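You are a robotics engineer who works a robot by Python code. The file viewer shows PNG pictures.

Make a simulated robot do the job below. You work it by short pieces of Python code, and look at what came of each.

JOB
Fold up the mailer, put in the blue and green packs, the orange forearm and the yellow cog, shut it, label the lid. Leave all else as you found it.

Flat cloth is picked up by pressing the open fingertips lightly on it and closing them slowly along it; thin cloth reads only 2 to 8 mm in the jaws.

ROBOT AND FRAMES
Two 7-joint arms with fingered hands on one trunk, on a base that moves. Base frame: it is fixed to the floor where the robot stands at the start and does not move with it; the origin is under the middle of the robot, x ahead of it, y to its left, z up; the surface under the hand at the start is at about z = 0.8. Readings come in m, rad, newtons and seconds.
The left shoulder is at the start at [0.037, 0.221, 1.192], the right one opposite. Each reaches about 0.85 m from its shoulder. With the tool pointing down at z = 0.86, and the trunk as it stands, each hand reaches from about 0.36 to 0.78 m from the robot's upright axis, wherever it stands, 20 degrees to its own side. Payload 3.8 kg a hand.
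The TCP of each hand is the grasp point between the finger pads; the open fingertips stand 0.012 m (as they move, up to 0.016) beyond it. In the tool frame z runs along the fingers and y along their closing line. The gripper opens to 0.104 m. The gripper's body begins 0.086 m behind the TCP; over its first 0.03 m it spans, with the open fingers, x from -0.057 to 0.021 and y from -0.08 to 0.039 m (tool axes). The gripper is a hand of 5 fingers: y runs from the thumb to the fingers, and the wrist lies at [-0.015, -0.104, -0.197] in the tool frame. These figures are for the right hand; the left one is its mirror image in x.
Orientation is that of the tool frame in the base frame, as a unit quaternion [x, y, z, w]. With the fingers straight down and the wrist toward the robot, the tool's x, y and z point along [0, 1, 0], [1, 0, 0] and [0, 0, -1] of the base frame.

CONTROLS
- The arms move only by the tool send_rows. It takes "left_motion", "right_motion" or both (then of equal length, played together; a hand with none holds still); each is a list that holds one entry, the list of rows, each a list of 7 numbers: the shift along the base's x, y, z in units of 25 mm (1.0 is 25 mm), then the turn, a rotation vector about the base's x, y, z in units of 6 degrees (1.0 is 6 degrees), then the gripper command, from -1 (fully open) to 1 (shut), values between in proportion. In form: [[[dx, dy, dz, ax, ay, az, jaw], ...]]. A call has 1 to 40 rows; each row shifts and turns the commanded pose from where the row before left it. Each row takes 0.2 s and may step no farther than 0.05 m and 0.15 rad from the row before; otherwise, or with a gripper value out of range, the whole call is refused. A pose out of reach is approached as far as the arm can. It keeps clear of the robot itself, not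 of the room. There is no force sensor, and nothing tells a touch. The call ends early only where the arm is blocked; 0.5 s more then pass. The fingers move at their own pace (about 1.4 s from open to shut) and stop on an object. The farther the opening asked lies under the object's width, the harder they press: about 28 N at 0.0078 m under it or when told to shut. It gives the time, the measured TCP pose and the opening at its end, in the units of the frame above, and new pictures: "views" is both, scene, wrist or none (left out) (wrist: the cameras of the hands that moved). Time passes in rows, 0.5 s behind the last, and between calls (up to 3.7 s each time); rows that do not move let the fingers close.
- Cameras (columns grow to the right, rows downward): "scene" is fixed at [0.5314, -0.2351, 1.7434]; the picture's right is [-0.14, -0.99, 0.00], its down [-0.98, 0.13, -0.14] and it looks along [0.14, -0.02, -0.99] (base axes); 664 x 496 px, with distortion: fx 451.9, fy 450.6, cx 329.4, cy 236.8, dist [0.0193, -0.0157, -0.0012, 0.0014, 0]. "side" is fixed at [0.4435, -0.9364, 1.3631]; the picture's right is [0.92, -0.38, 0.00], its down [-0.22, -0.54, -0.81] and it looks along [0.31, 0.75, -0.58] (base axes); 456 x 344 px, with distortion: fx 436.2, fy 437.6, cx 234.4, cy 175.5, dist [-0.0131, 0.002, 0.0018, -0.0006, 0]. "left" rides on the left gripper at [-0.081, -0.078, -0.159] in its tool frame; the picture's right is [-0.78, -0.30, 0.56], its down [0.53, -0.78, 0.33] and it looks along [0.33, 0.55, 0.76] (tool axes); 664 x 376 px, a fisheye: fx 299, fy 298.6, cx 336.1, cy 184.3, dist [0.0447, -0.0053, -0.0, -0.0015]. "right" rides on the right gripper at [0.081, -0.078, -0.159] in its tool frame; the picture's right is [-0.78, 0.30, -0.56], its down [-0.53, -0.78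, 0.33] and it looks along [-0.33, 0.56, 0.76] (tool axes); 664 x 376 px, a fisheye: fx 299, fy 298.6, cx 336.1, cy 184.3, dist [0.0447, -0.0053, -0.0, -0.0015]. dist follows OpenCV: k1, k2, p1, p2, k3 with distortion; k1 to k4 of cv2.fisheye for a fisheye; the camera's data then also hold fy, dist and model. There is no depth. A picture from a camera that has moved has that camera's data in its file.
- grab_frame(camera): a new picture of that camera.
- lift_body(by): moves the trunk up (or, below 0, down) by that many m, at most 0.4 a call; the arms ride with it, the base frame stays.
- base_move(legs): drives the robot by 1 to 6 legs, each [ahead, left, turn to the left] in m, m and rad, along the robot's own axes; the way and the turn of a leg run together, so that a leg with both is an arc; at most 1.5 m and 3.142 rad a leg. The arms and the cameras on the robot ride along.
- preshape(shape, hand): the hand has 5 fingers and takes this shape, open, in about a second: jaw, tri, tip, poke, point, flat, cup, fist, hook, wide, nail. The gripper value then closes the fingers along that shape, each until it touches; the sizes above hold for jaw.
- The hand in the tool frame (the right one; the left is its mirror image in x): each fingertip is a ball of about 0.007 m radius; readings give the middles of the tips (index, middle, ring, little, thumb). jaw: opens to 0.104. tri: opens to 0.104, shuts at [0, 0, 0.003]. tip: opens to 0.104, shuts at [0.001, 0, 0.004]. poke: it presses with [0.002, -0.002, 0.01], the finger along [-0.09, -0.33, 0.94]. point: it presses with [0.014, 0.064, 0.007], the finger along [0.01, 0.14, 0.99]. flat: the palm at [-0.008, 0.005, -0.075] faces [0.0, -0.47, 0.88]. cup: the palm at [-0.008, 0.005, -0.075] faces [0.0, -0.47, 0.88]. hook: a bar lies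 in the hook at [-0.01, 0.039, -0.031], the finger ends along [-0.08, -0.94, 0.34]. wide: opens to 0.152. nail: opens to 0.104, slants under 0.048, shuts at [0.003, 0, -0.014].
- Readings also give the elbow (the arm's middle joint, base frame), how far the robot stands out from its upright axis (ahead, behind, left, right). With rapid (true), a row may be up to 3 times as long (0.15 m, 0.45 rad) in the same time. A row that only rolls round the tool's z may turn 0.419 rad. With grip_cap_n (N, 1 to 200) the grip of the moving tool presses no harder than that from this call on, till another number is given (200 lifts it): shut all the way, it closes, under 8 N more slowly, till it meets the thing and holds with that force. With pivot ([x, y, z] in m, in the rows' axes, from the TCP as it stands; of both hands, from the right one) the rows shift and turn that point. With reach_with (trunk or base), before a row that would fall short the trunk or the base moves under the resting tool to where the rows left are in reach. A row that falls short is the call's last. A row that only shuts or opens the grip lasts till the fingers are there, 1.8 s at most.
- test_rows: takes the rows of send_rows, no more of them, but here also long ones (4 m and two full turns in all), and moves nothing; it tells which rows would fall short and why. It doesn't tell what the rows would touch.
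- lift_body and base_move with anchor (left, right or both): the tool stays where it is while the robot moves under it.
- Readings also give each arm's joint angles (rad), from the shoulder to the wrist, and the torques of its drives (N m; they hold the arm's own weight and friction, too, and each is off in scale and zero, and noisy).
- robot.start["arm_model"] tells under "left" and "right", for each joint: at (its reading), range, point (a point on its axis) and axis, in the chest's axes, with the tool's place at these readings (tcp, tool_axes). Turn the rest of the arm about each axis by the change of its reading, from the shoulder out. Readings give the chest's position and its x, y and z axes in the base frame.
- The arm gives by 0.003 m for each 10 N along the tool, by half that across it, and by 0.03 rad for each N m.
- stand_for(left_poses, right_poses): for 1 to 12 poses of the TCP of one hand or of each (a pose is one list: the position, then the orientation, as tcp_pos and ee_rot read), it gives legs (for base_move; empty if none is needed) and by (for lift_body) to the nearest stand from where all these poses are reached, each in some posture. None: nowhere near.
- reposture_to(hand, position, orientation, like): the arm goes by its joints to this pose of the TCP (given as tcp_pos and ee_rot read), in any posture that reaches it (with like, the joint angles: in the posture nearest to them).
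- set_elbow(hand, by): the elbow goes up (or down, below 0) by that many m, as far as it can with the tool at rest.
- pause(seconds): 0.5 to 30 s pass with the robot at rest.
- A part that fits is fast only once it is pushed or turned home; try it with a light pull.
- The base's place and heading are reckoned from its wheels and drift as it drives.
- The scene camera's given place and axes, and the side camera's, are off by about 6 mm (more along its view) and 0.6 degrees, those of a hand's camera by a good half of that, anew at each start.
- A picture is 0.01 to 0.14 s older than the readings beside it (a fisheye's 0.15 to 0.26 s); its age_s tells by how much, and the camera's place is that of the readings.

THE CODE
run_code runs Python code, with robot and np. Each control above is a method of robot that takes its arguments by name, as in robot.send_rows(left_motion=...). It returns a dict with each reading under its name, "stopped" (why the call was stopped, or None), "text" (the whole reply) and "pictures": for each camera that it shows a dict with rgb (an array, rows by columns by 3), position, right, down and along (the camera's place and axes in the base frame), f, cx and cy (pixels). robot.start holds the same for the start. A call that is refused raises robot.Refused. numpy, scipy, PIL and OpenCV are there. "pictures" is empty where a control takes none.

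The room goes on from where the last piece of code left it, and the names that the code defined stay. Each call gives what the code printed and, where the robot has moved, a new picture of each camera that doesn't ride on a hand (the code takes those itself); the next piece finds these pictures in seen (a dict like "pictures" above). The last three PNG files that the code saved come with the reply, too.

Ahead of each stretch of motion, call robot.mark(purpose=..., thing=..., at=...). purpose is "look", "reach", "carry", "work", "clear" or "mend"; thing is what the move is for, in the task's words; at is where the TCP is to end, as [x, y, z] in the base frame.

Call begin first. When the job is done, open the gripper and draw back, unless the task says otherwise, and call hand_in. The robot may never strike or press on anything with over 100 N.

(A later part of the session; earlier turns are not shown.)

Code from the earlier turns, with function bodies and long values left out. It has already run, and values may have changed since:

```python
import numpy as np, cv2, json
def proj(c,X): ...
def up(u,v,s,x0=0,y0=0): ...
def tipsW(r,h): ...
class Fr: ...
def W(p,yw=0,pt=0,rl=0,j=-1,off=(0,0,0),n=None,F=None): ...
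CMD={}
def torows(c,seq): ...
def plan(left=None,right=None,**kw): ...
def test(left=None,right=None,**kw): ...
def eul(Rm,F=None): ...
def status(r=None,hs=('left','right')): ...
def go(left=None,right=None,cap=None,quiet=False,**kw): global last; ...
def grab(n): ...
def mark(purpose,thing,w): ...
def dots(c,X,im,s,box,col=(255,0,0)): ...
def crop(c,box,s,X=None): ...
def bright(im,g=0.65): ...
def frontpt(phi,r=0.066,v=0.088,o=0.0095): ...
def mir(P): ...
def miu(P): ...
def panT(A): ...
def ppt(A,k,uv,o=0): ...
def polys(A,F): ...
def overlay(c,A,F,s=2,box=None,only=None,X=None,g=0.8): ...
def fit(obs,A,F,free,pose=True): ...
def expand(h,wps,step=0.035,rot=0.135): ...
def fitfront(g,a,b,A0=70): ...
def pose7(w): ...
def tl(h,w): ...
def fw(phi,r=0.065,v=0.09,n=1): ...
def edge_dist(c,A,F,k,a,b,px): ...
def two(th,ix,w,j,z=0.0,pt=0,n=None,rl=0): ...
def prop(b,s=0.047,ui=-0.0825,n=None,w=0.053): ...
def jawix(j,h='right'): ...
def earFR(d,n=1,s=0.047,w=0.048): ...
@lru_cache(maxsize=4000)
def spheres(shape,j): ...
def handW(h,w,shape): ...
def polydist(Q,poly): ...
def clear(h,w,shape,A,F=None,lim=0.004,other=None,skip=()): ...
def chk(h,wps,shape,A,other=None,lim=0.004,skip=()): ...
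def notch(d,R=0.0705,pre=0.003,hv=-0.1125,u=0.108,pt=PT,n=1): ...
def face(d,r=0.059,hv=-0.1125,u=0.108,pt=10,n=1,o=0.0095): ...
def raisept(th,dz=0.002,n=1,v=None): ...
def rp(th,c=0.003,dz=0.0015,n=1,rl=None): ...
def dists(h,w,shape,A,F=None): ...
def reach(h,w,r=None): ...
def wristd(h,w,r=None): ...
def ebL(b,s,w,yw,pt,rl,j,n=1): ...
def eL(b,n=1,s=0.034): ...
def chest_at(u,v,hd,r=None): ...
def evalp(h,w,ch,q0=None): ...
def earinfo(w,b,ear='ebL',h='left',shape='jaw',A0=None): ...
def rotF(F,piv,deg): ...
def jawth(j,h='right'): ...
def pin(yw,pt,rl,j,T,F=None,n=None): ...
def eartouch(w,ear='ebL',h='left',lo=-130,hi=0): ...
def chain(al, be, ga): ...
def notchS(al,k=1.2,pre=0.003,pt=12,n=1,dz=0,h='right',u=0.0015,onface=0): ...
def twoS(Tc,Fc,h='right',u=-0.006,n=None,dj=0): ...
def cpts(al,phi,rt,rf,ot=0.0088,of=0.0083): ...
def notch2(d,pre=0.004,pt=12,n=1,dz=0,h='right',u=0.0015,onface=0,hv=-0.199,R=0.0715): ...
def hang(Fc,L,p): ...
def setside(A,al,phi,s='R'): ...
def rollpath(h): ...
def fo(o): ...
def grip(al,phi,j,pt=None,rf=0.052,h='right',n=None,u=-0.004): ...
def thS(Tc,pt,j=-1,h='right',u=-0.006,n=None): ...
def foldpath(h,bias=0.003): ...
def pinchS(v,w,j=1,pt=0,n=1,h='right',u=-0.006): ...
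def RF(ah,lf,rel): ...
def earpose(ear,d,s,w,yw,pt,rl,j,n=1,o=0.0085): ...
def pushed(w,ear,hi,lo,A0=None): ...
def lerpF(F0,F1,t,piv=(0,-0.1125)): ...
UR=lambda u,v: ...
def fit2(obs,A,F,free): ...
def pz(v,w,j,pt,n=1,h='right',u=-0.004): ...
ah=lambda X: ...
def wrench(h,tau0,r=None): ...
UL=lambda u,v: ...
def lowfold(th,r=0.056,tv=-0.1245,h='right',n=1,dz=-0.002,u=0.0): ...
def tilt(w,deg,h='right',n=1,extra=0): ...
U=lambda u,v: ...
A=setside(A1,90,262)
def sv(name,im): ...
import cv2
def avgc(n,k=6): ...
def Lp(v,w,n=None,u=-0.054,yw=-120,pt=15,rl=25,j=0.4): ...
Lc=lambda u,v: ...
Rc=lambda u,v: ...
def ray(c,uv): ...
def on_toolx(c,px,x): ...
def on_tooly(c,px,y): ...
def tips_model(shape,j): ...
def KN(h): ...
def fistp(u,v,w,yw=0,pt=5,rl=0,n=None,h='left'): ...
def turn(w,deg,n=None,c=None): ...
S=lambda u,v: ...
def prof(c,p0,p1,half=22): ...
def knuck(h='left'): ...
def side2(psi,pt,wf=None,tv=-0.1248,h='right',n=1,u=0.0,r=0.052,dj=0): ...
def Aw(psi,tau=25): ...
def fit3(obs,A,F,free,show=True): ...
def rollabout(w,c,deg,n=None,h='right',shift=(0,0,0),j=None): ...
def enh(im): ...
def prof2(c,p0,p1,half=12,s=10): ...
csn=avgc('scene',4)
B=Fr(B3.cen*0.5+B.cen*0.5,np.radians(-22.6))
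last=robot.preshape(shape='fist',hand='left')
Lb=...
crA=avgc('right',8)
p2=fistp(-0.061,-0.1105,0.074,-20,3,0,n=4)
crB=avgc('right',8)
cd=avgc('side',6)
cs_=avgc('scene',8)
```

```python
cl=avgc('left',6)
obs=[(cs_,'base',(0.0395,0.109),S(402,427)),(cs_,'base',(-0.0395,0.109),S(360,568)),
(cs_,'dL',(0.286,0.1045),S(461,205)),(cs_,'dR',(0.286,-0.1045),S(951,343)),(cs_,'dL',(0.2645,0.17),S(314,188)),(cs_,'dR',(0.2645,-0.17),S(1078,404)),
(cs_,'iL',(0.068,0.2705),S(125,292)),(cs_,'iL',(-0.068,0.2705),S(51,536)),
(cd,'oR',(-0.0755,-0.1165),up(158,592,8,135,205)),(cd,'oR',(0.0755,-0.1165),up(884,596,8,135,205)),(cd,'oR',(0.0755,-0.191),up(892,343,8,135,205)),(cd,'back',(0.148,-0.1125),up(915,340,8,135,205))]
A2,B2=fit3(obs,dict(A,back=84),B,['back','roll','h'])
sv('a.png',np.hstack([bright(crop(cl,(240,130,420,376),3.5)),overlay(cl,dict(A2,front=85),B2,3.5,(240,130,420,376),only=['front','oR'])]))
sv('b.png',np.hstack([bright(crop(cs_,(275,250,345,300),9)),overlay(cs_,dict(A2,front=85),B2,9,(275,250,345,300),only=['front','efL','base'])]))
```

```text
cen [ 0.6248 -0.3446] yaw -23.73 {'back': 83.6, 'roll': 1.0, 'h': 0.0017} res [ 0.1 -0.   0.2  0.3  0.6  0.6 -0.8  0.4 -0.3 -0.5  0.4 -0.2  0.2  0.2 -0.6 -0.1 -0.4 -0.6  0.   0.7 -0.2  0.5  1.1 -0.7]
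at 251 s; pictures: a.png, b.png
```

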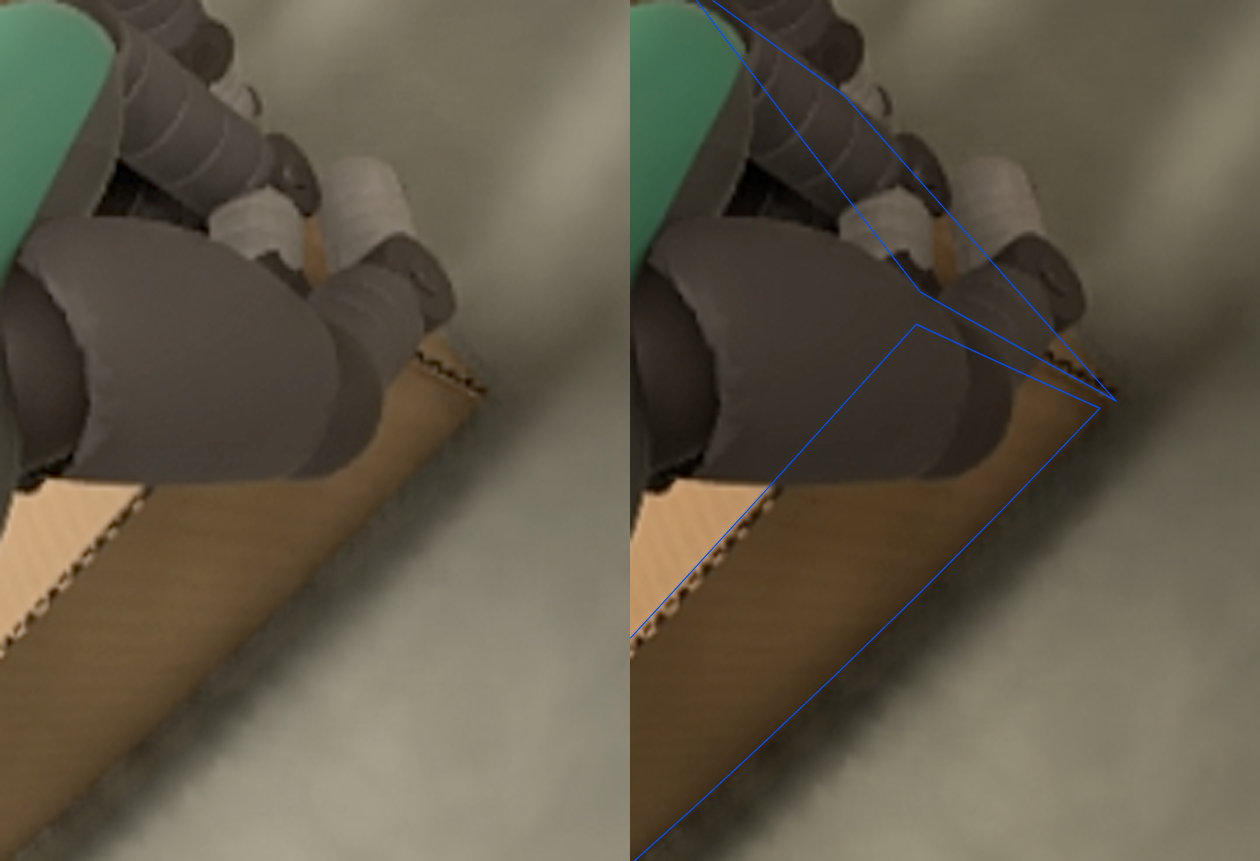

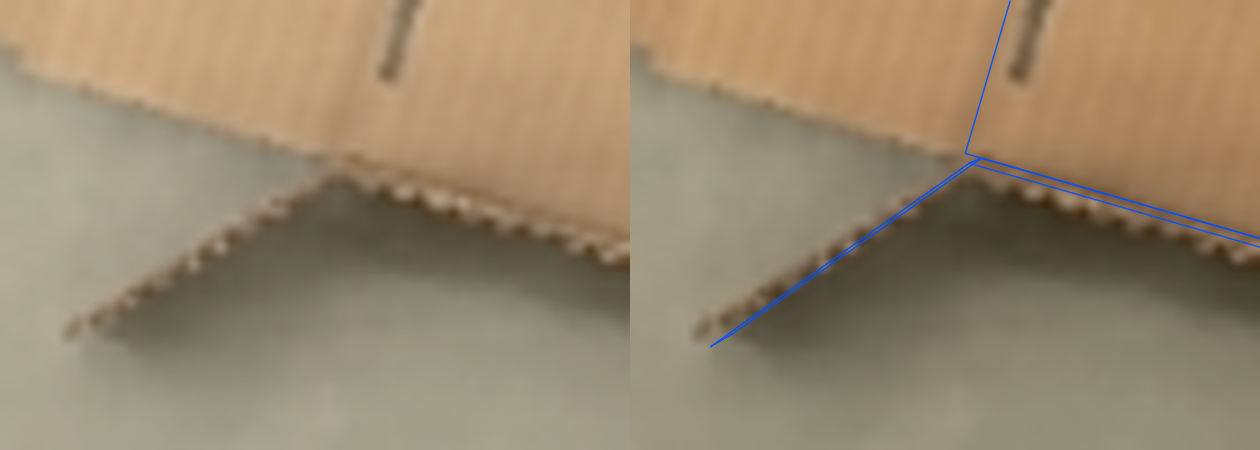

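```python
B=Fr(B2.cen,B2.yaw); A.update(front=83.5,back=83.6,roll=0,h=0)
T=B.b(tipsW(last,'right')); vc=(T[0,1]+T[4,1])/2; print('wall centre v',vc, 'R yaw',eul(CMD['right']['R']), B.b(CMD['right']['p']))
rl=pz(vc+0.0008,0.039,1.0,-2,n=3,u=0.0)
mark('mend','mailer right side wall (take the pinch lower)',rl)
go(right=[rl],cap=3)
Lp1=[fistp(-0.062,-0.1105,0.105,-20,3,0,n=2),fistp(-0.07,-0.06,0.14,-35,4,0,n=3),fistp(-0.03,0.05,0.145,-70,0,0,n=5)]
lh=W((0.0,0.134,-0.001),-84,0,0,j=0.55,n=3)
mark('mend','mailer floor (hold it down at the left crease)',lh)
go(left=Lp1,quiet=True)
last=robot.preshape(shape='jaw',hand='left'); CMD['left']['j']=-1
cl=avgc('left',3); cs_=avgc('scene',3)
sv('a.png',overlay(cs_,A,B,4,(230,110,530,330)))
```

```text
wall centre v -0.11322978086340782 R yaw [90.7 -4.   0. ] [-0.0016 -0.1124  0.057 ]
t 252.0 3 rows
right jaw tcp [-0.0018 -0.1118  0.0466] ypr [89.8 -2.  -0.2] err mm [-1.8  0.5  3.6] deg [ 0.  -0.2 -0.2] w 0.0066
   idx [-0.0081 -0.1025  0.0426] mid [ 0.0093 -0.1025  0.0422] thumb [-0.0016 -0.1234  0.0442] | tool idx [0.0063, 0.0094, 0.0037] th [-0.0003, -0.0115, 0.0028]
   q [0.785, 0.883, -0.888, 1.756, 1.485, -1.155, -0.812] tau [9.2, 4.56, 4.84, 1.77, 0.13, 0.6, -0.09] elbow [-0.22 -0.44  0.25]
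at 256 s; pictures: scene, side, a.png
```

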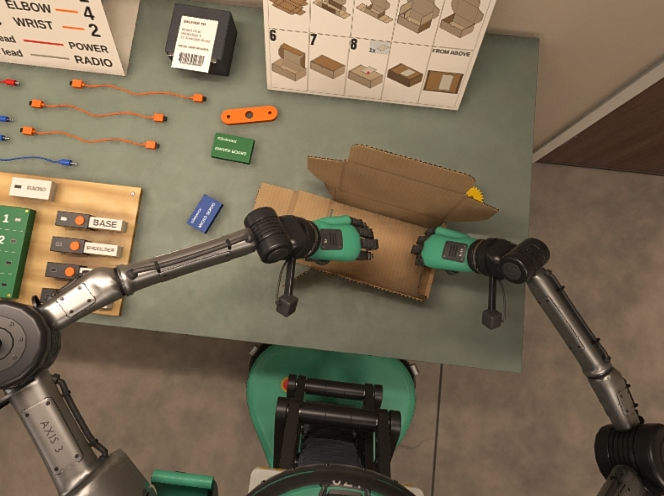

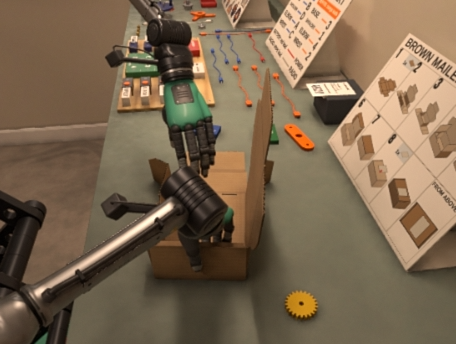

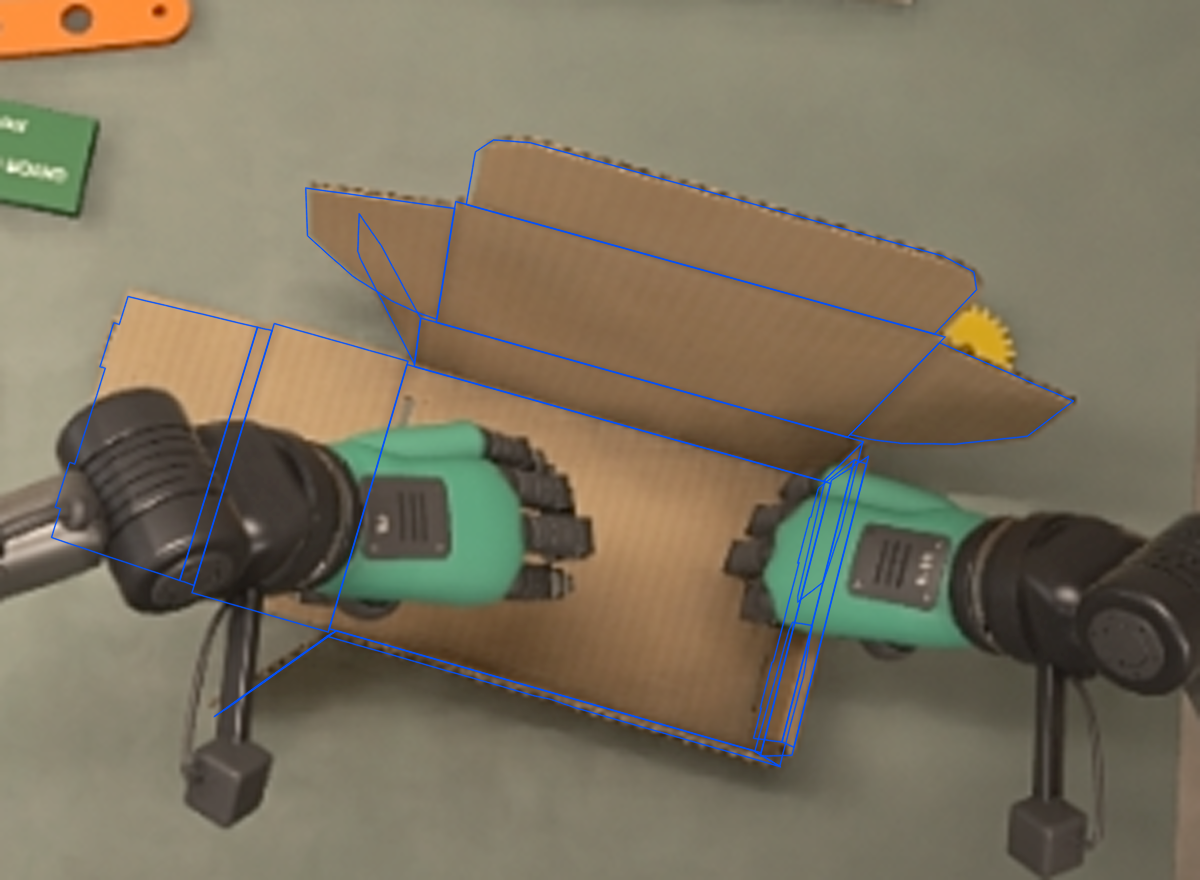

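```python
cl=avgc('left',12)
sv('a.png',cv2.resize(bright(cl['rgb']),None,fx=2,fy=2,interpolation=cv2.INTER_CUBIC))
uv=proj(cl,B.w((-0.04,-0.11,0.035)))[0].astype(int); print(uv)
sv('b.png',bright(crop(cl,(max(uv[0]-70,0),max(uv[1]-60,0),uv[0]+70,uv[1]+60),8)))
```

```text
[373  93]
at 256 s; pictures: a.png, b.png
```

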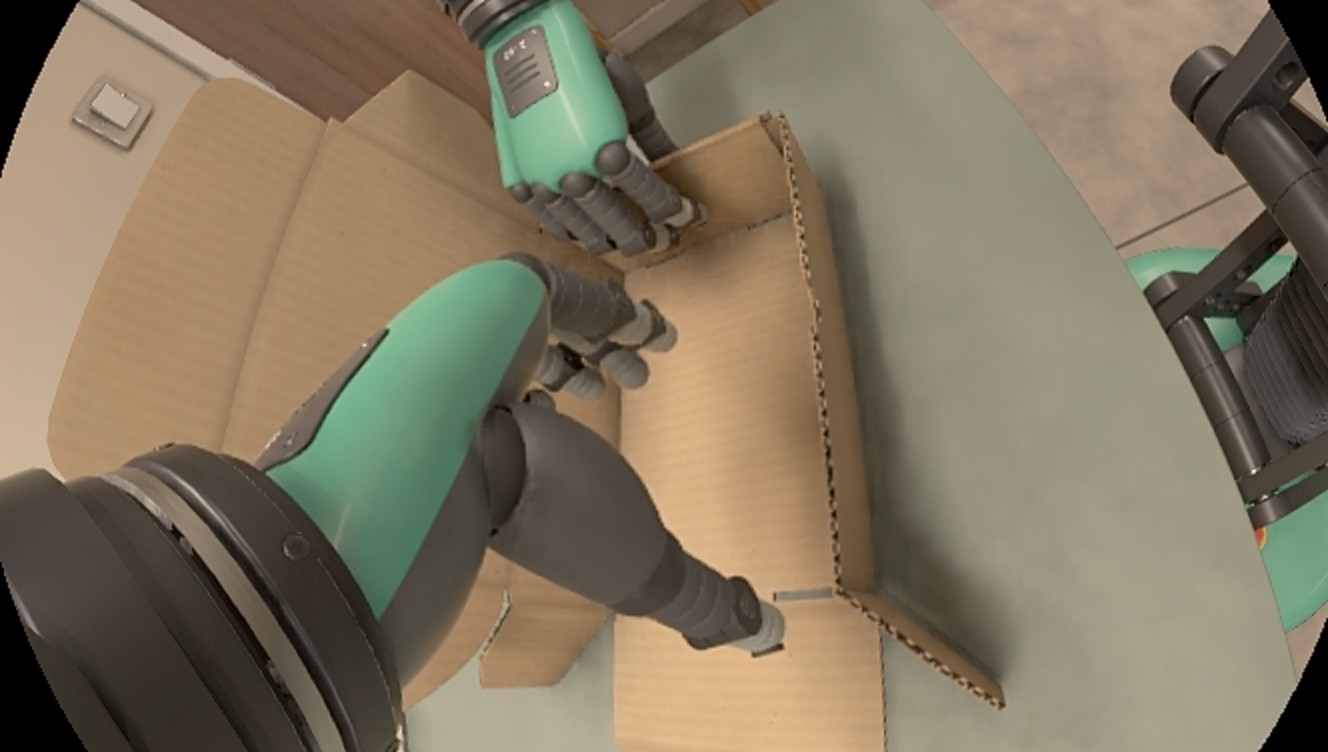

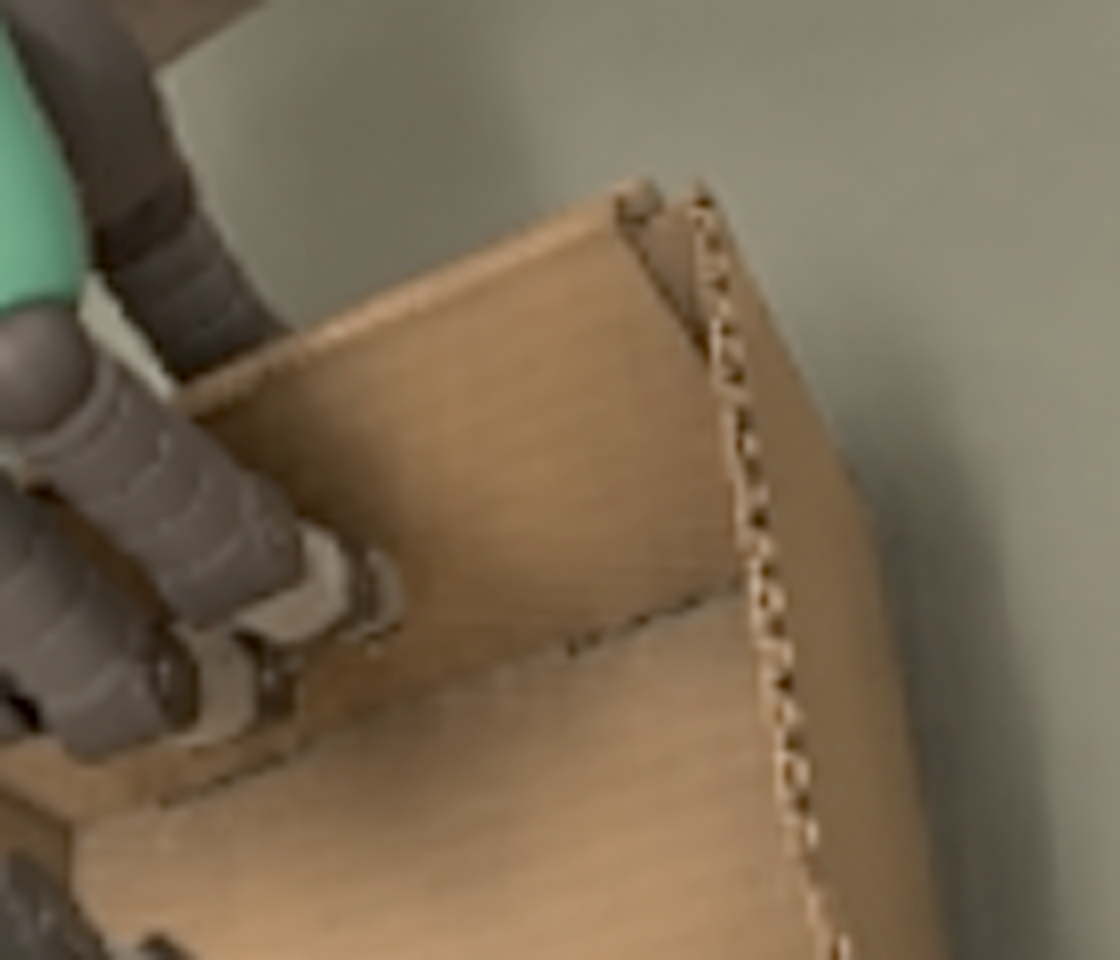

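```python
go(left=[W((-0.008,0.115,0.075),-82,j=0.2,n=3),W((0.0,0.134,0.026),-84,j=0.55,n=3),lh],quiet=True)
clA=avgc('left',12)
ro=dict(CMD['right'],j=0.68,n=1,p=CMD['right']['p']+[0,0,0.002])
mark('work','mailer right side wall (check that the tabs hold)',ro)
go(right=[ro,dict(ro,n=2)]); status(hs=['left'])
clB=avgc('left',12)
sv('a.png',np.hstack([bright(crop(c,(230,0,370,120),4.7)) for c in (clA,clB)]))
```

```text
t 259.7 3 rows
right jaw tcp [-0.0011 -0.1125  0.0459] ypr [89.7 -1.8 -0.2] err mm [-1.1 -0.2  0.9] deg [ 0.2 -0.2 -0.3] w 0.0149
   idx [-0.0076 -0.0963  0.0423] mid [ 0.0098 -0.0952  0.0414] thumb [-0.0014 -0.1287  0.0424] | tool idx [0.0066, 0.0163, 0.0031] th [0.0003, -0.0161, 0.004]
   q [0.787, 0.88, -0.888, 1.752, 1.484, -1.155, -0.812] tau [11.56, 6.19, 6.61, 2.0, 0.15, 0.38, -0.08] elbow [-0.22 -0.44  0.25]
left jaw tcp [0.0044 0.1295 0.0164] ypr [-84.    0.3   0.2] err mm [ 4.4 -4.5 17.4] deg [-0.3 -0.2  0. ] w 0.0273
   idx [0.0009 0.1041 0.0124] mid [0.0176 0.1092 0.0118] thumb [0.0003 0.1512 0.0126] | tool idx [-0.0061, 0.0249, 0.0041] th [-0.0018, -0.022, 0.0037]
   q [1.491, 0.656, -1.854, 1.363, 2.196, -0.843, -1.274] tau [2.6, 5.06, -4.74, -4.84, -2.81, -0.24, -0.57] elbow [-0.25  0.38  0.34]
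at 260 s; pictures: scene, side, a.png
```

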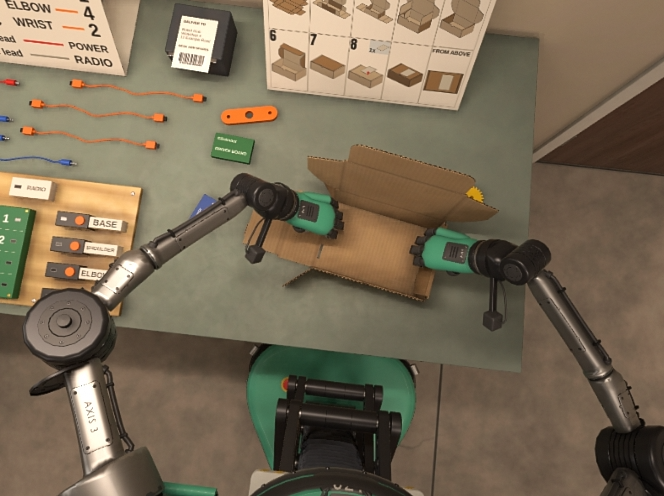

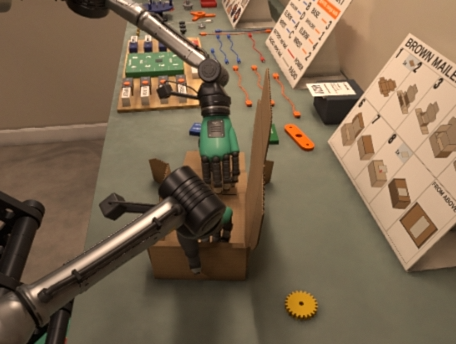

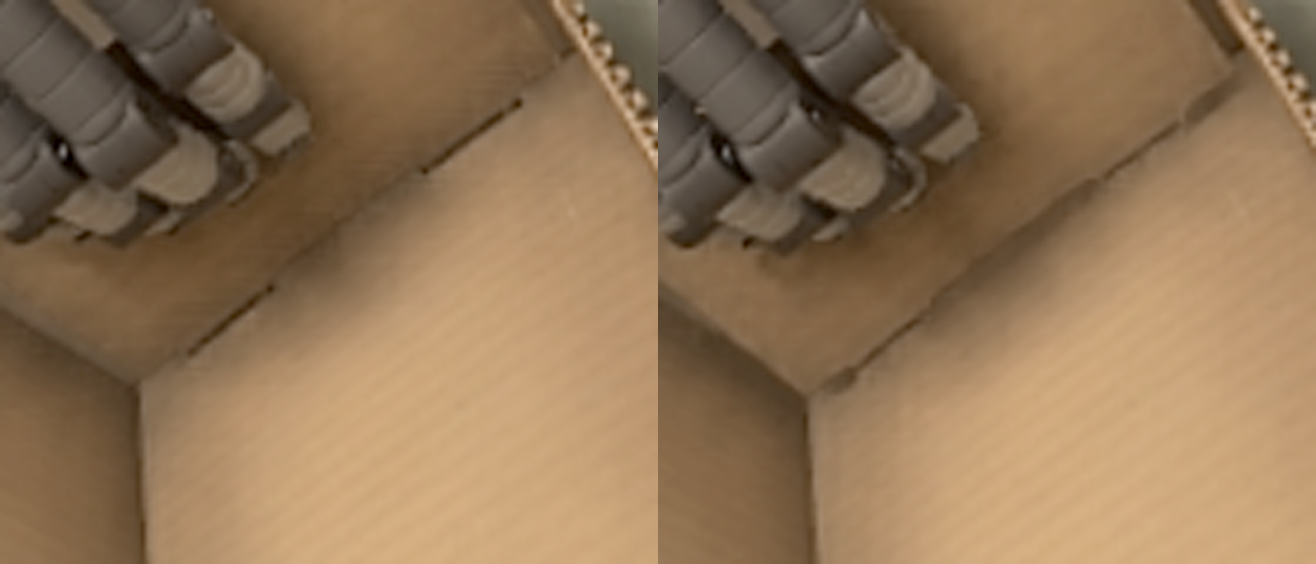

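```python
c2=pz(-0.1128,0.040,1.0,-2,n=1,u=-0.001)
seq=[c2,dict(c2,n=3),tilt(c2,7.5,n=5),dict(tilt(c2,7.5),n=1)]
mark('mend','mailer (lift its right end so the front and back walls stand upright)',seq[-1])
go(right=seq,cap=3); status(hs=['left'])
cl=avgc('left',6); cr=avgc('right',4); csn=avgc('scene',4); cd=avgc('side',6)
sv('b.png',bright(crop(cd,(135,205,265,290),8)))
sv('a.png',bright(crop(cl,(230,0,370,120),6)))
```

```text
t 262.2 10 rows
right jaw tcp [-0.0017 -0.1051  0.0748] ypr [89.8 -9.5 -0.1] err mm [-0.7 -0.2  1.3] deg [ 0.  -0.1 -0.2] w 0.0096
   idx [-0.007  -0.0925  0.0683] mid [ 0.0093 -0.0925  0.0688] thumb [-0.001  -0.1149  0.0736] | tool idx [0.0054, 0.0135, 0.0043] th [-0.0007, -0.0094, 0.0028]
   q [0.904, 0.827, -0.932, 1.78, 1.389, -1.307, -0.661] tau [12.22, 2.32, 6.68, 2.79, 0.81, 0.8, -0.01] elbow [-0.2  -0.42  0.26]
left jaw tcp [0.0048 0.1355 0.0168] ypr [-84.   -0.8   0.2] err mm [ 4.8  1.5 17.8] deg [ 0.9 -0.1  0. ] w 0.0227
   idx [0.0007 0.1158 0.0128] mid [0.0181 0.118  0.0125] thumb [0.0025 0.1574 0.0135] | tool idx [-0.0062, 0.0192, 0.0037] th [0.0, -0.022, 0.0036]
   q [1.503, 0.658, -1.866, 1.365, 2.18, -0.845, -1.26] tau [2.09, -0.62, -3.04, -1.19, -1.15, 0.7, -0.25] elbow [-0.26  0.38  0.35]
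at 262 s; pictures: scene, side, b.png, a.png
```

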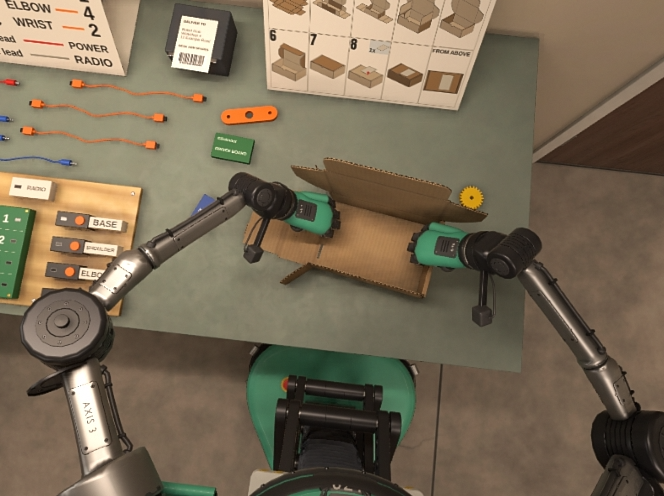

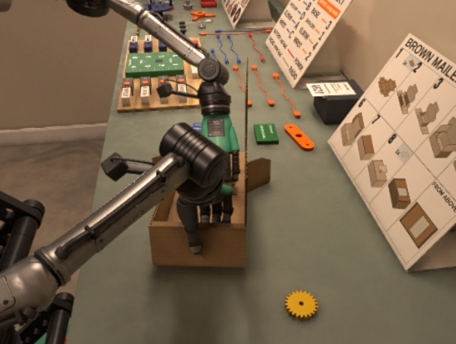

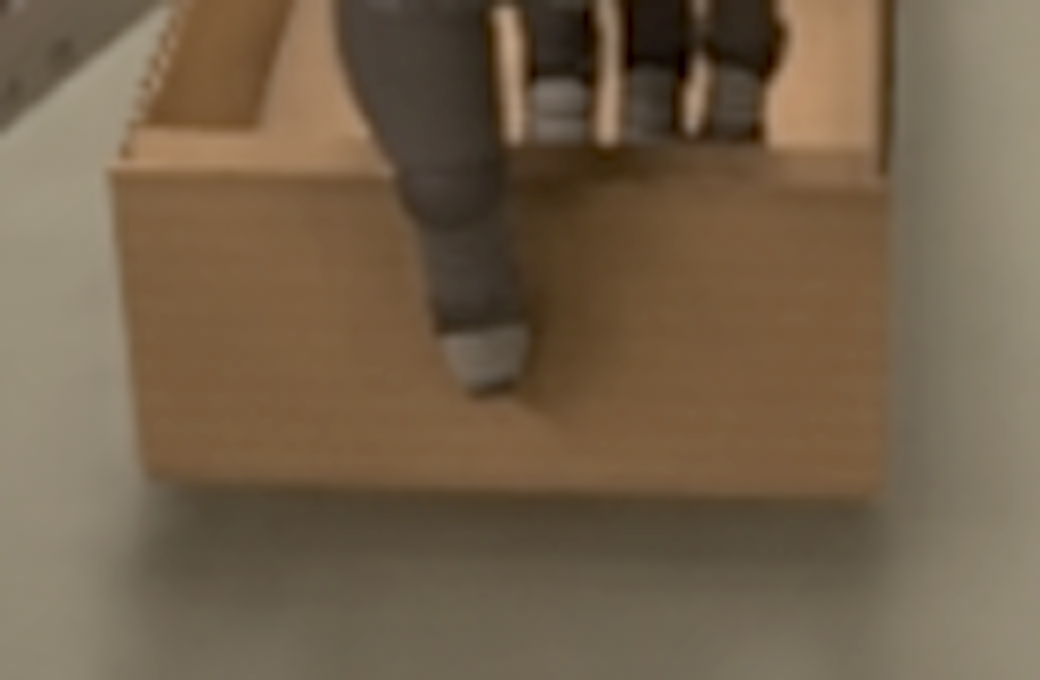

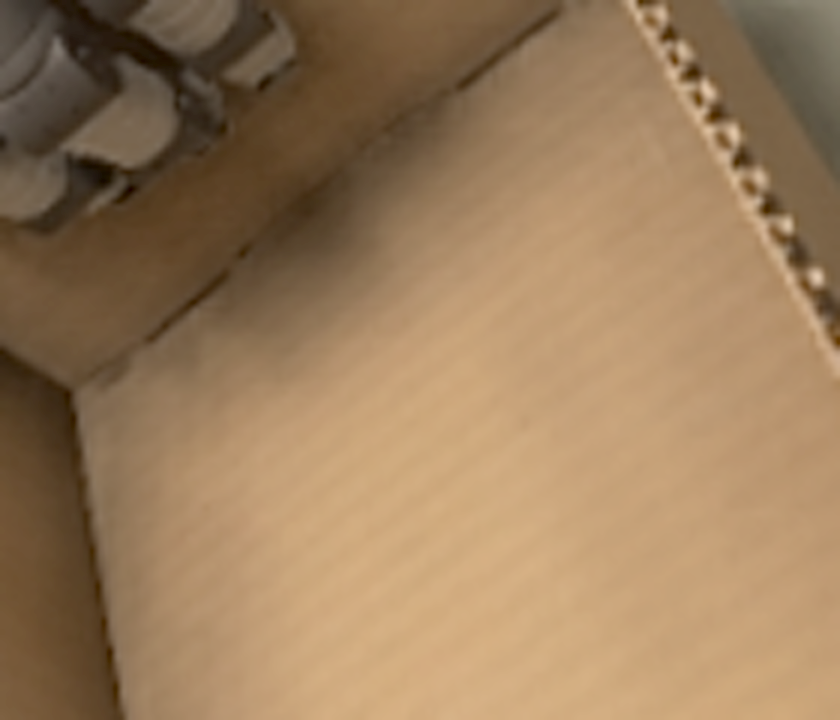

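```python
cur=dict(CMD['right']); pc=cur['p']+cur['R']@np.array([0,0.001,0.003])
r1=rollabout(cur,pc,-8,n=2); r2=rollabout(cur,pc,-19,n=4)
mark('work','mailer right side wall (press the inner wall out and down)',r2)
go(right=[r1],quiet=True); clA=avgc('left',6); print(last['right_grip_width'],last['right_fingertips'][0],last['right_fingertips'][4])
go(right=[r2],cap=10)
clB=avgc('left',12); cr=avgc('right',4); cd=avgc('side',6)
sv('a.png',np.hstack([bright(crop(c,(230,0,340,90),6)) for c in (clA,clB)]))
sv('b.png',np.vstack([enh(prof2(c,(238,72),(330,0))) for c in (cl,clA,clB)]))
```

```text
0.0097 [0.0054, 0.0135, 0.0043] [-0.0007, -0.0094, 0.0028]
t 264.5 4 rows
right jaw tcp [-0.0024 -0.1068  0.0747] ypr [ 89.6 -28.2   0. ] err mm [-1.4 -2.9  1.2] deg [ 0.3  0.  -0.4] w 0.0084
   idx [-0.0082 -0.098   0.0662] mid [ 0.0086 -0.0969  0.066 ] thumb [-0.0019 -0.1161  0.0764] | tool idx [0.0059, 0.0117, 0.0034] th [-0.0006, -0.009, 0.0029]
   q [1.059, 0.665, -1.086, 1.707, 1.194, -1.571, -0.501] tau [12.23, -0.84, 6.27, 2.78, 0.54, 0.98, 0.0] elbow [-0.16 -0.37  0.27]
at 264 s; pictures: scene, side, a.png, b.png
```

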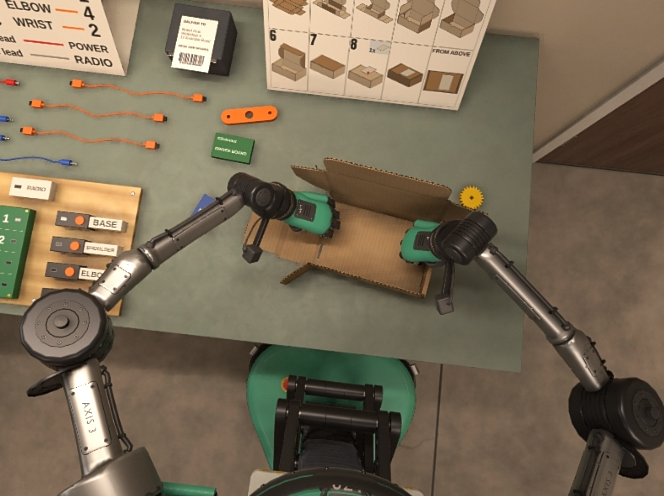

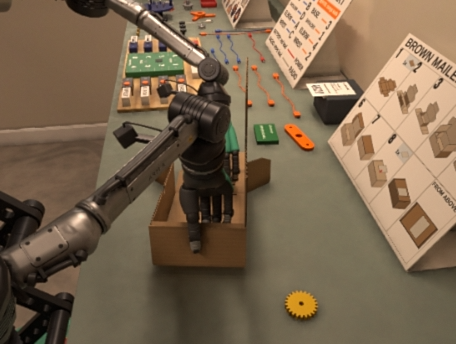

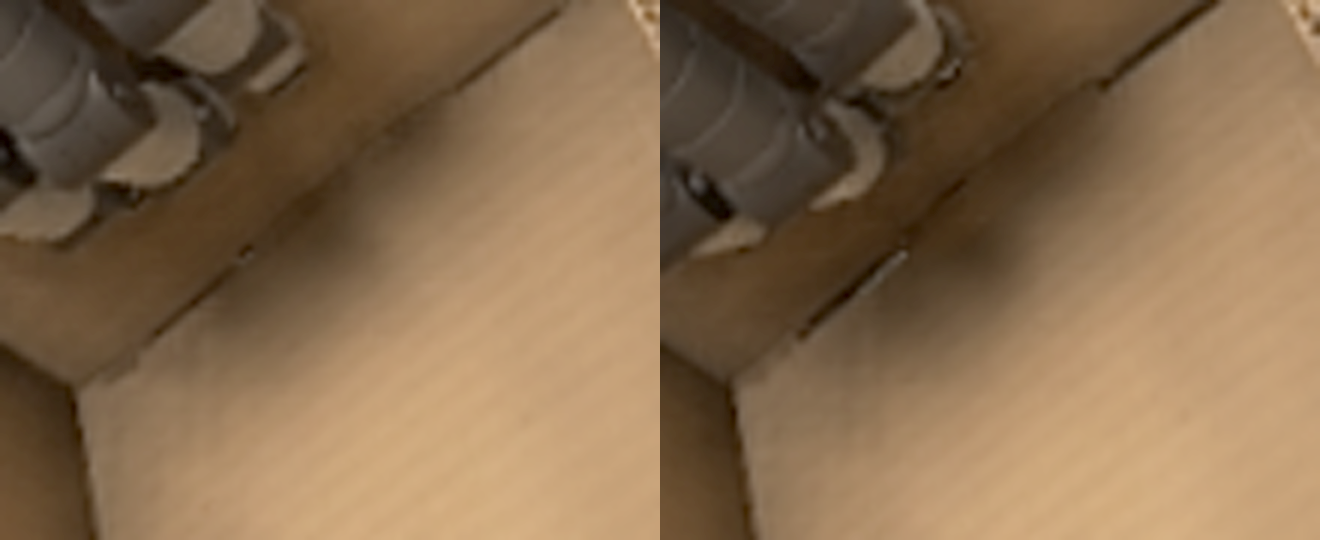

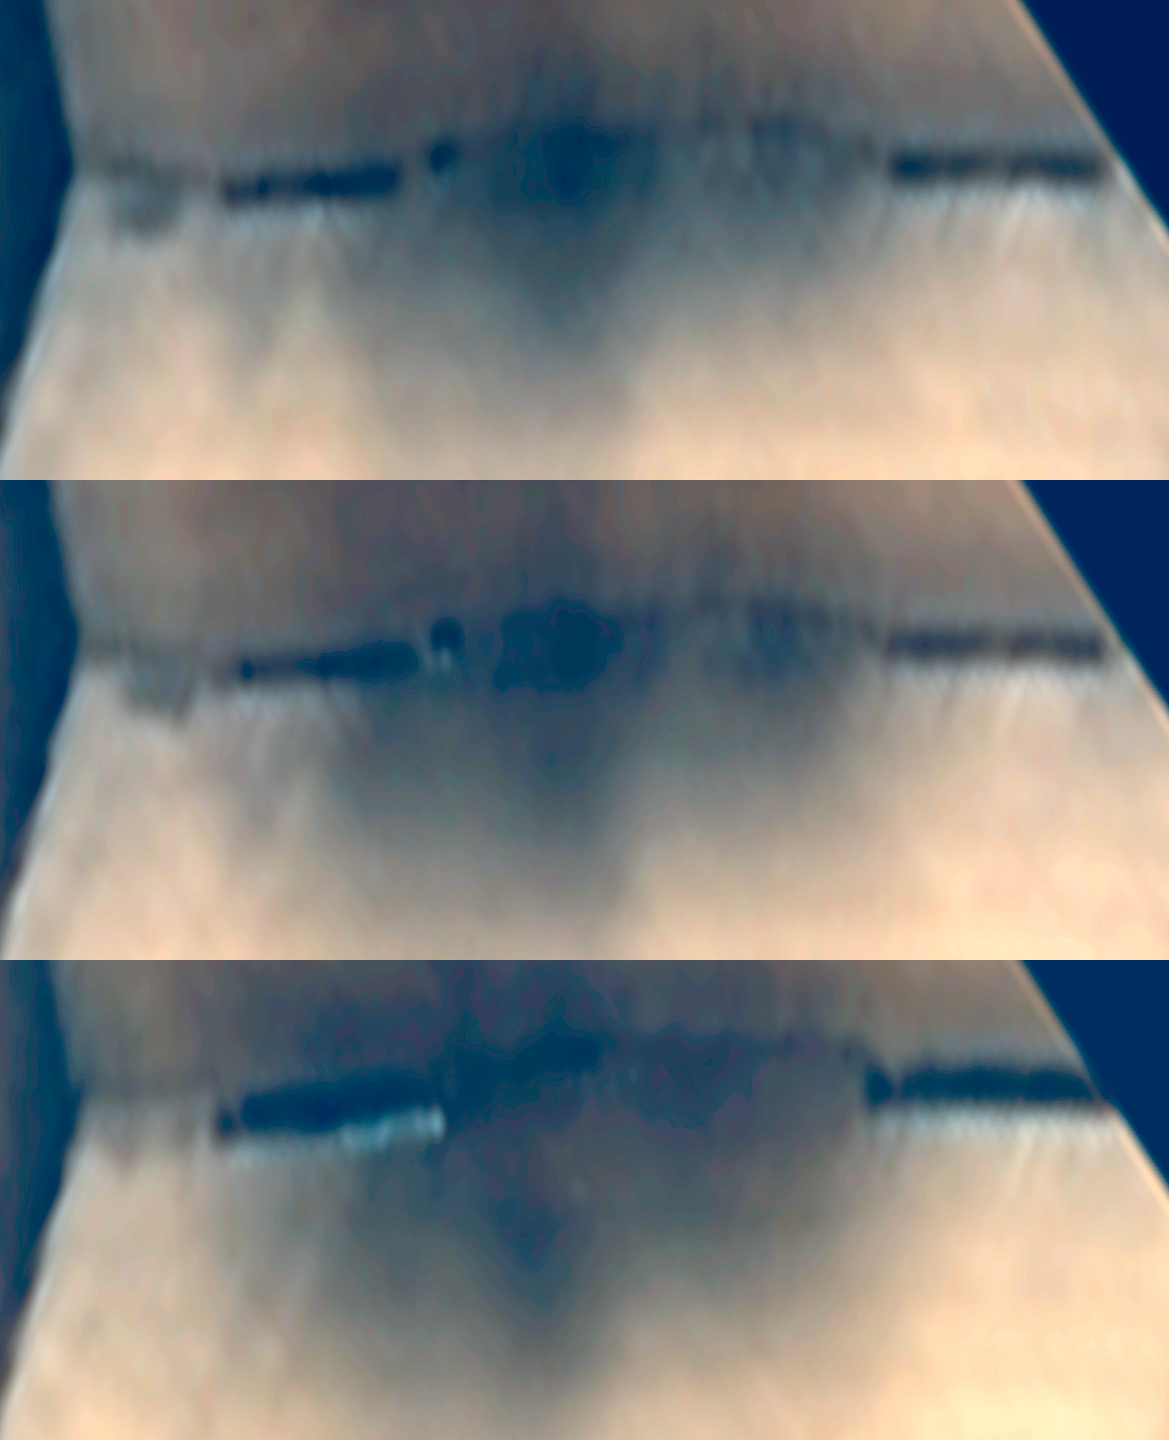

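```python
r3=rollabout(cur,pc,-2,n=4)
mark('work','mailer right side wall (clamp the ears with the walls square)',r3)
go(right=[r3],cap=4,quiet=True)
r4=rollabout(cur,pc,-2,n=3,shift=(0,-0.003,0))
go(right=[r4],cap=18)
cl=avgc('left',6); cr=avgc('right',4); csn=avgc('scene',4); cd=avgc('side',6)
sv('b.png',bright(crop(cd,(135,205,265,290),8)))
sv('a.png',bright(crop(csn,(230,110,530,330),4)))
```

```text
t 266.9 3 rows
right jaw tcp [-0.0014 -0.1078  0.0751] ypr [ 90.1 -11.3  -0.1] err mm [-0.4  0.1  1.6] deg [ 0.2 -0.1  0.1] w 0.0066
   idx [-0.0074 -0.0972  0.0689] mid [ 0.0096 -0.097   0.0688] thumb [-0.0018 -0.1152  0.0738] | tool idx [0.006, 0.0116, 0.004] th [0.0004, -0.007, 0.0027]
   q [0.913, 0.817, -0.935, 1.78, 1.365, -1.342, -0.651] tau [12.56, 4.08, 6.85, 2.03, 0.2, 0.42, -0.02] elbow [-0.2  -0.42  0.26]
at 267 s; pictures: scene, side, b.png, a.png
```

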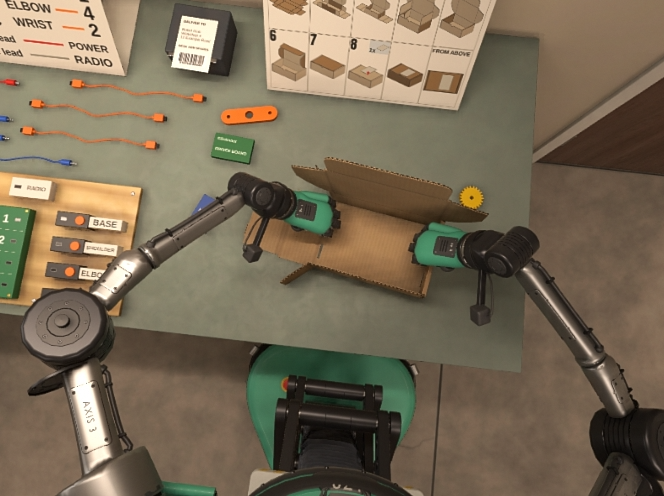

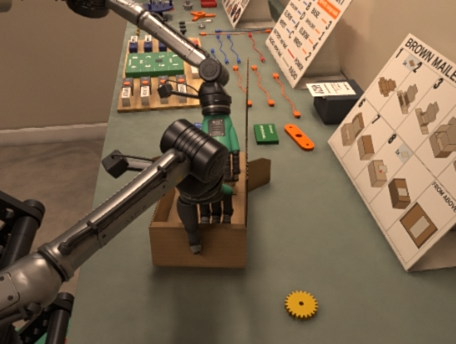

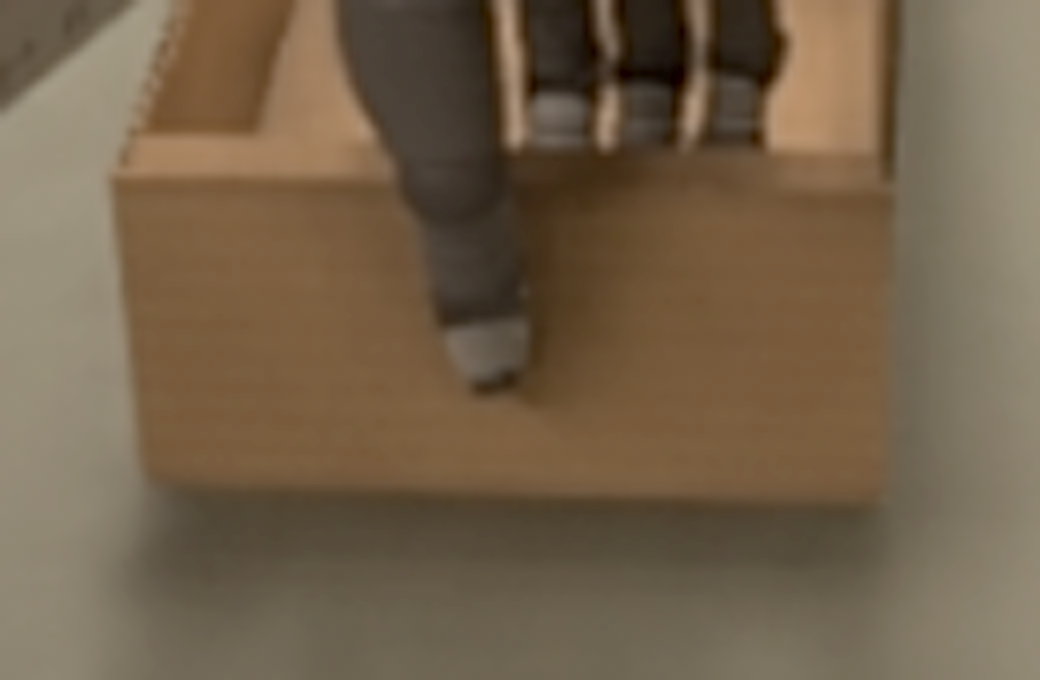

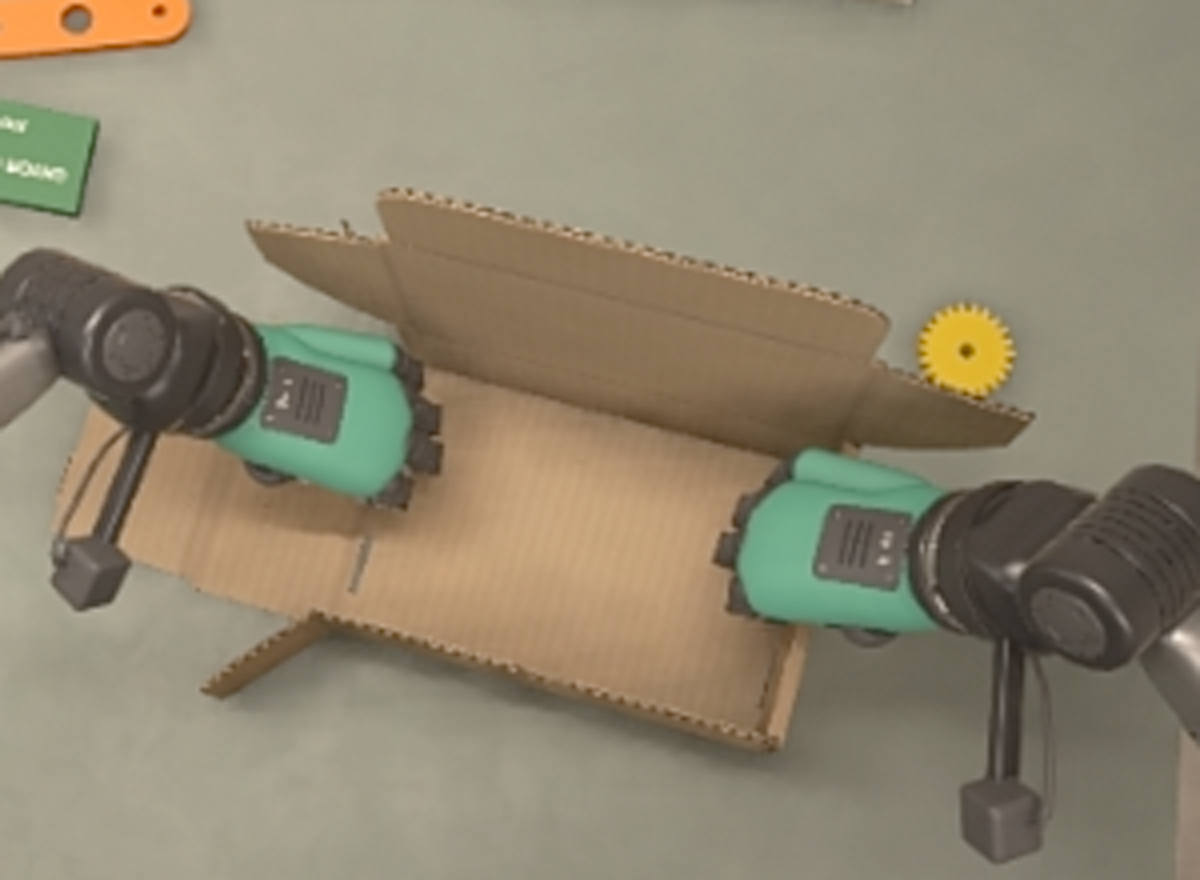

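```python
D8=lambda u,v:up(u,v,8,135,205)
obs=[(csn,'base',(-0.0395,0.109),S(360,565)),
(csn,'dL',(0.286,0.1045),S(375,239)),(csn,'dR',(0.286,-0.1045),S(873,361)),(csn,'dL',(0.2645,0.17),S(247,223)),(csn,'dR',(0.2645,-0.17),S(1033,415)),
(csn,'front',(-0.149,0.1125),S(318,615)),(csn,'oR',(-0.0755,-0.191),S(777,750)),
(cd,'oR',(-0.0755,-0.1165),D8(146,483)),(cd,'oR',(0.0755,-0.1165),D8(882,503)),(cd,'oR',(-0.0755,-0.191),D8(112,180)),(cd,'oR',(0.0755,-0.191),D8(890,195))]
A3,B3=fit3(obs,dict(A,front=90,back=90,roll=-7,h=0.014),B,['front','back','roll','pitch','h'])
print([ppt(A3,'base',p).round(4) for p in [(-0.0737,-0.1165),(0.0737,-0.1165),(-0.0737,0.1165),(0.0737,0.1165)]])
```

```text
cen [ 0.6256 -0.3451] yaw -24.18 {'front': 88.9, 'back': 89.8, 'roll': -7.7, 'pitch': -0.3, 'h': 0.0128} res [ 0.8  0.5  0.8  0.1  0.5  0.3 -1.  -0.7 -0.9  0.1 -1.3 -0.4  0.8 -0.5 -0.6  0.4  0.6 -0.1 -0.6  0.1  0.2  0. ]
[array([-0.0738, -0.1154,  0.0293]), array([ 0.0736, -0.1154,  0.03  ]), array([-0.0736,  0.1154, -0.002 ]), array([ 0.0738,  0.1154, -0.0013])]
at 267 s; pictures: none, as the robot has not moved
```

```python
cur=dict(CMD['right']); dn=tilt(cur,-7.1,n=4)
mark('carry','mailer (set its right end down, ears clamped)',dn)
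go(right=[dn])
B=Fr(B3.cen,B3.yaw); A.update(front=89,back=89.5,roll=0,h=0,pitch=0)
T=B.b(tipsW(last,'right')); vc=(T[0,1]+T[4,1])/2; uR=T[4,0]; print('wall centre',vc,uR)
lidlog=[]
def lidsnap(): lidlog.append(bright(crop(grab('scene'),(290,135,410,205),3)))
lidsnap()
La=[W((0.0,0.133,0.035),-84,j=0.55,n=2),W((-0.03,0.075,0.115),-72,j=0.55,n=3)]
kv=vc+0.003; ku=uR-0.059
mark('reach','mailer right side wall top (fist to press it)',fistp(ku,kv,0.1,-20))
go(left=La,quiet=True); lidsnap()
last=robot.preshape(shape='fist',hand='left'); CMD['left']['j']=-1; lidsnap()
Lb=[fistp(-0.066,-0.04,0.135,-35,4,0,n=5),fistp(ku-0.001,kv+0.007,0.112,-20,3,0,n=3),fistp(ku,kv,0.097,-20,3,0,n=1)]
go(left=Lb,quiet=True); lidsnap(); status(hs=['right'])
p2=fistp(ku,kv,0.072,-20,3,0,n=4)
mark('work','mailer right side wall (press its top down)',p2)
go(left=[p2]); lidsnap(); status(hs=['right']); print('knuckle',knuck())
sv('a.png',np.vstack([np.hstack(lidlog[:3]),np.hstack(lidlog[3:]+[lidlog[-1]*0])]))
```

```text
t 268.9 4 rows
right jaw tcp [-0.002  -0.115   0.0453] ypr [89.9 -4.4  0.1] err mm [-1.   0.2  0. ] deg [ 0.   0.1 -0.1] w 0.0062
   idx [-0.0093 -0.103   0.0402] mid [ 0.0092 -0.1031  0.042 ] thumb [-0.0024 -0.1222  0.0431] | tool idx [0.0073, 0.0123, 0.0042] th [0.0004, -0.007, 0.0027]
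   q [0.817, 0.874, -0.913, 1.752, 1.459, -1.187, -0.782] tau [11.05, 4.01, 5.85, 2.75, 0.78, 0.43, 0.02] elbow [-0.22 -0.44  0.25]
wall centre -0.11256183109952214 -0.0024097538370042655
right jaw tcp [ 0.0002 -0.113   0.0458] ypr [90.4 -4.4  0.2] err mm [1.3 2.1 0.5] deg [ 0.   0.2 -0.1] w 0.0055
   idx [-0.0052 -0.1012  0.042 ] mid [ 0.0113 -0.1011  0.0424] thumb [-0.0002 -0.1202  0.0436] | tool idx [0.0053, 0.0121, 0.0029] th [0.0004, -0.007, 0.0027]
   q [0.819, 0.871, -0.913, 1.751, 1.461, -1.19, -0.784] tau [10.37, 6.23, 5.69, 1.77, 0.14, 0.33, -0.04] elbow [-0.22 -0.43  0.25]
t 276.6 4 rows
left fist tcp [-0.0829 -0.1103  0.0553] ypr [-20.    4.9   0.1] err mm [ 1.7  0.3 13.5] deg [-0.6 -1.8  0. ] w 0.0001
   idx [-0.0949 -0.1122  0.1113] mid [-0.0911 -0.0964  0.1132] thumb [-0.0748 -0.135   0.0757] | tool idx [-0.0058, -0.0058, -0.0567] th [-0.0204, 0.0177, -0.019]
   q [1.541, 0.19, -1.925, 1.943, 0.539, -1.162, 1.573] tau [5.27, 1.55, -1.88, -1.45, 1.89, 0.07, -0.04] elbow [-0.2   0.26  0.35]
right jaw tcp [-0.0002 -0.1133  0.0454] ypr [90.4 -4.5  0.2] err mm [0.9 1.8 0.1] deg [-0.1  0.2 -0.1] w 0.0056
   idx [-0.0056 -0.1015  0.0416] mid [ 0.0109 -0.1014  0.042 ] thumb [-0.0006 -0.1205  0.0433] | tool idx [0.0053, 0.0121, 0.0029] th [0.0004, -0.007, 0.0027]
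   q [0.819, 0.871, -0.915, 1.747, 1.459, -1.189, -0.785] tau [10.63, 4.36, 5.45, 2.93, 0.87, 0.2, 0.1] elbow [-0.22 -0.43  0.25]
knuckle [-0.0606 -0.1089  0.0862]
at 277 s; pictures: scene, side, a.png
```

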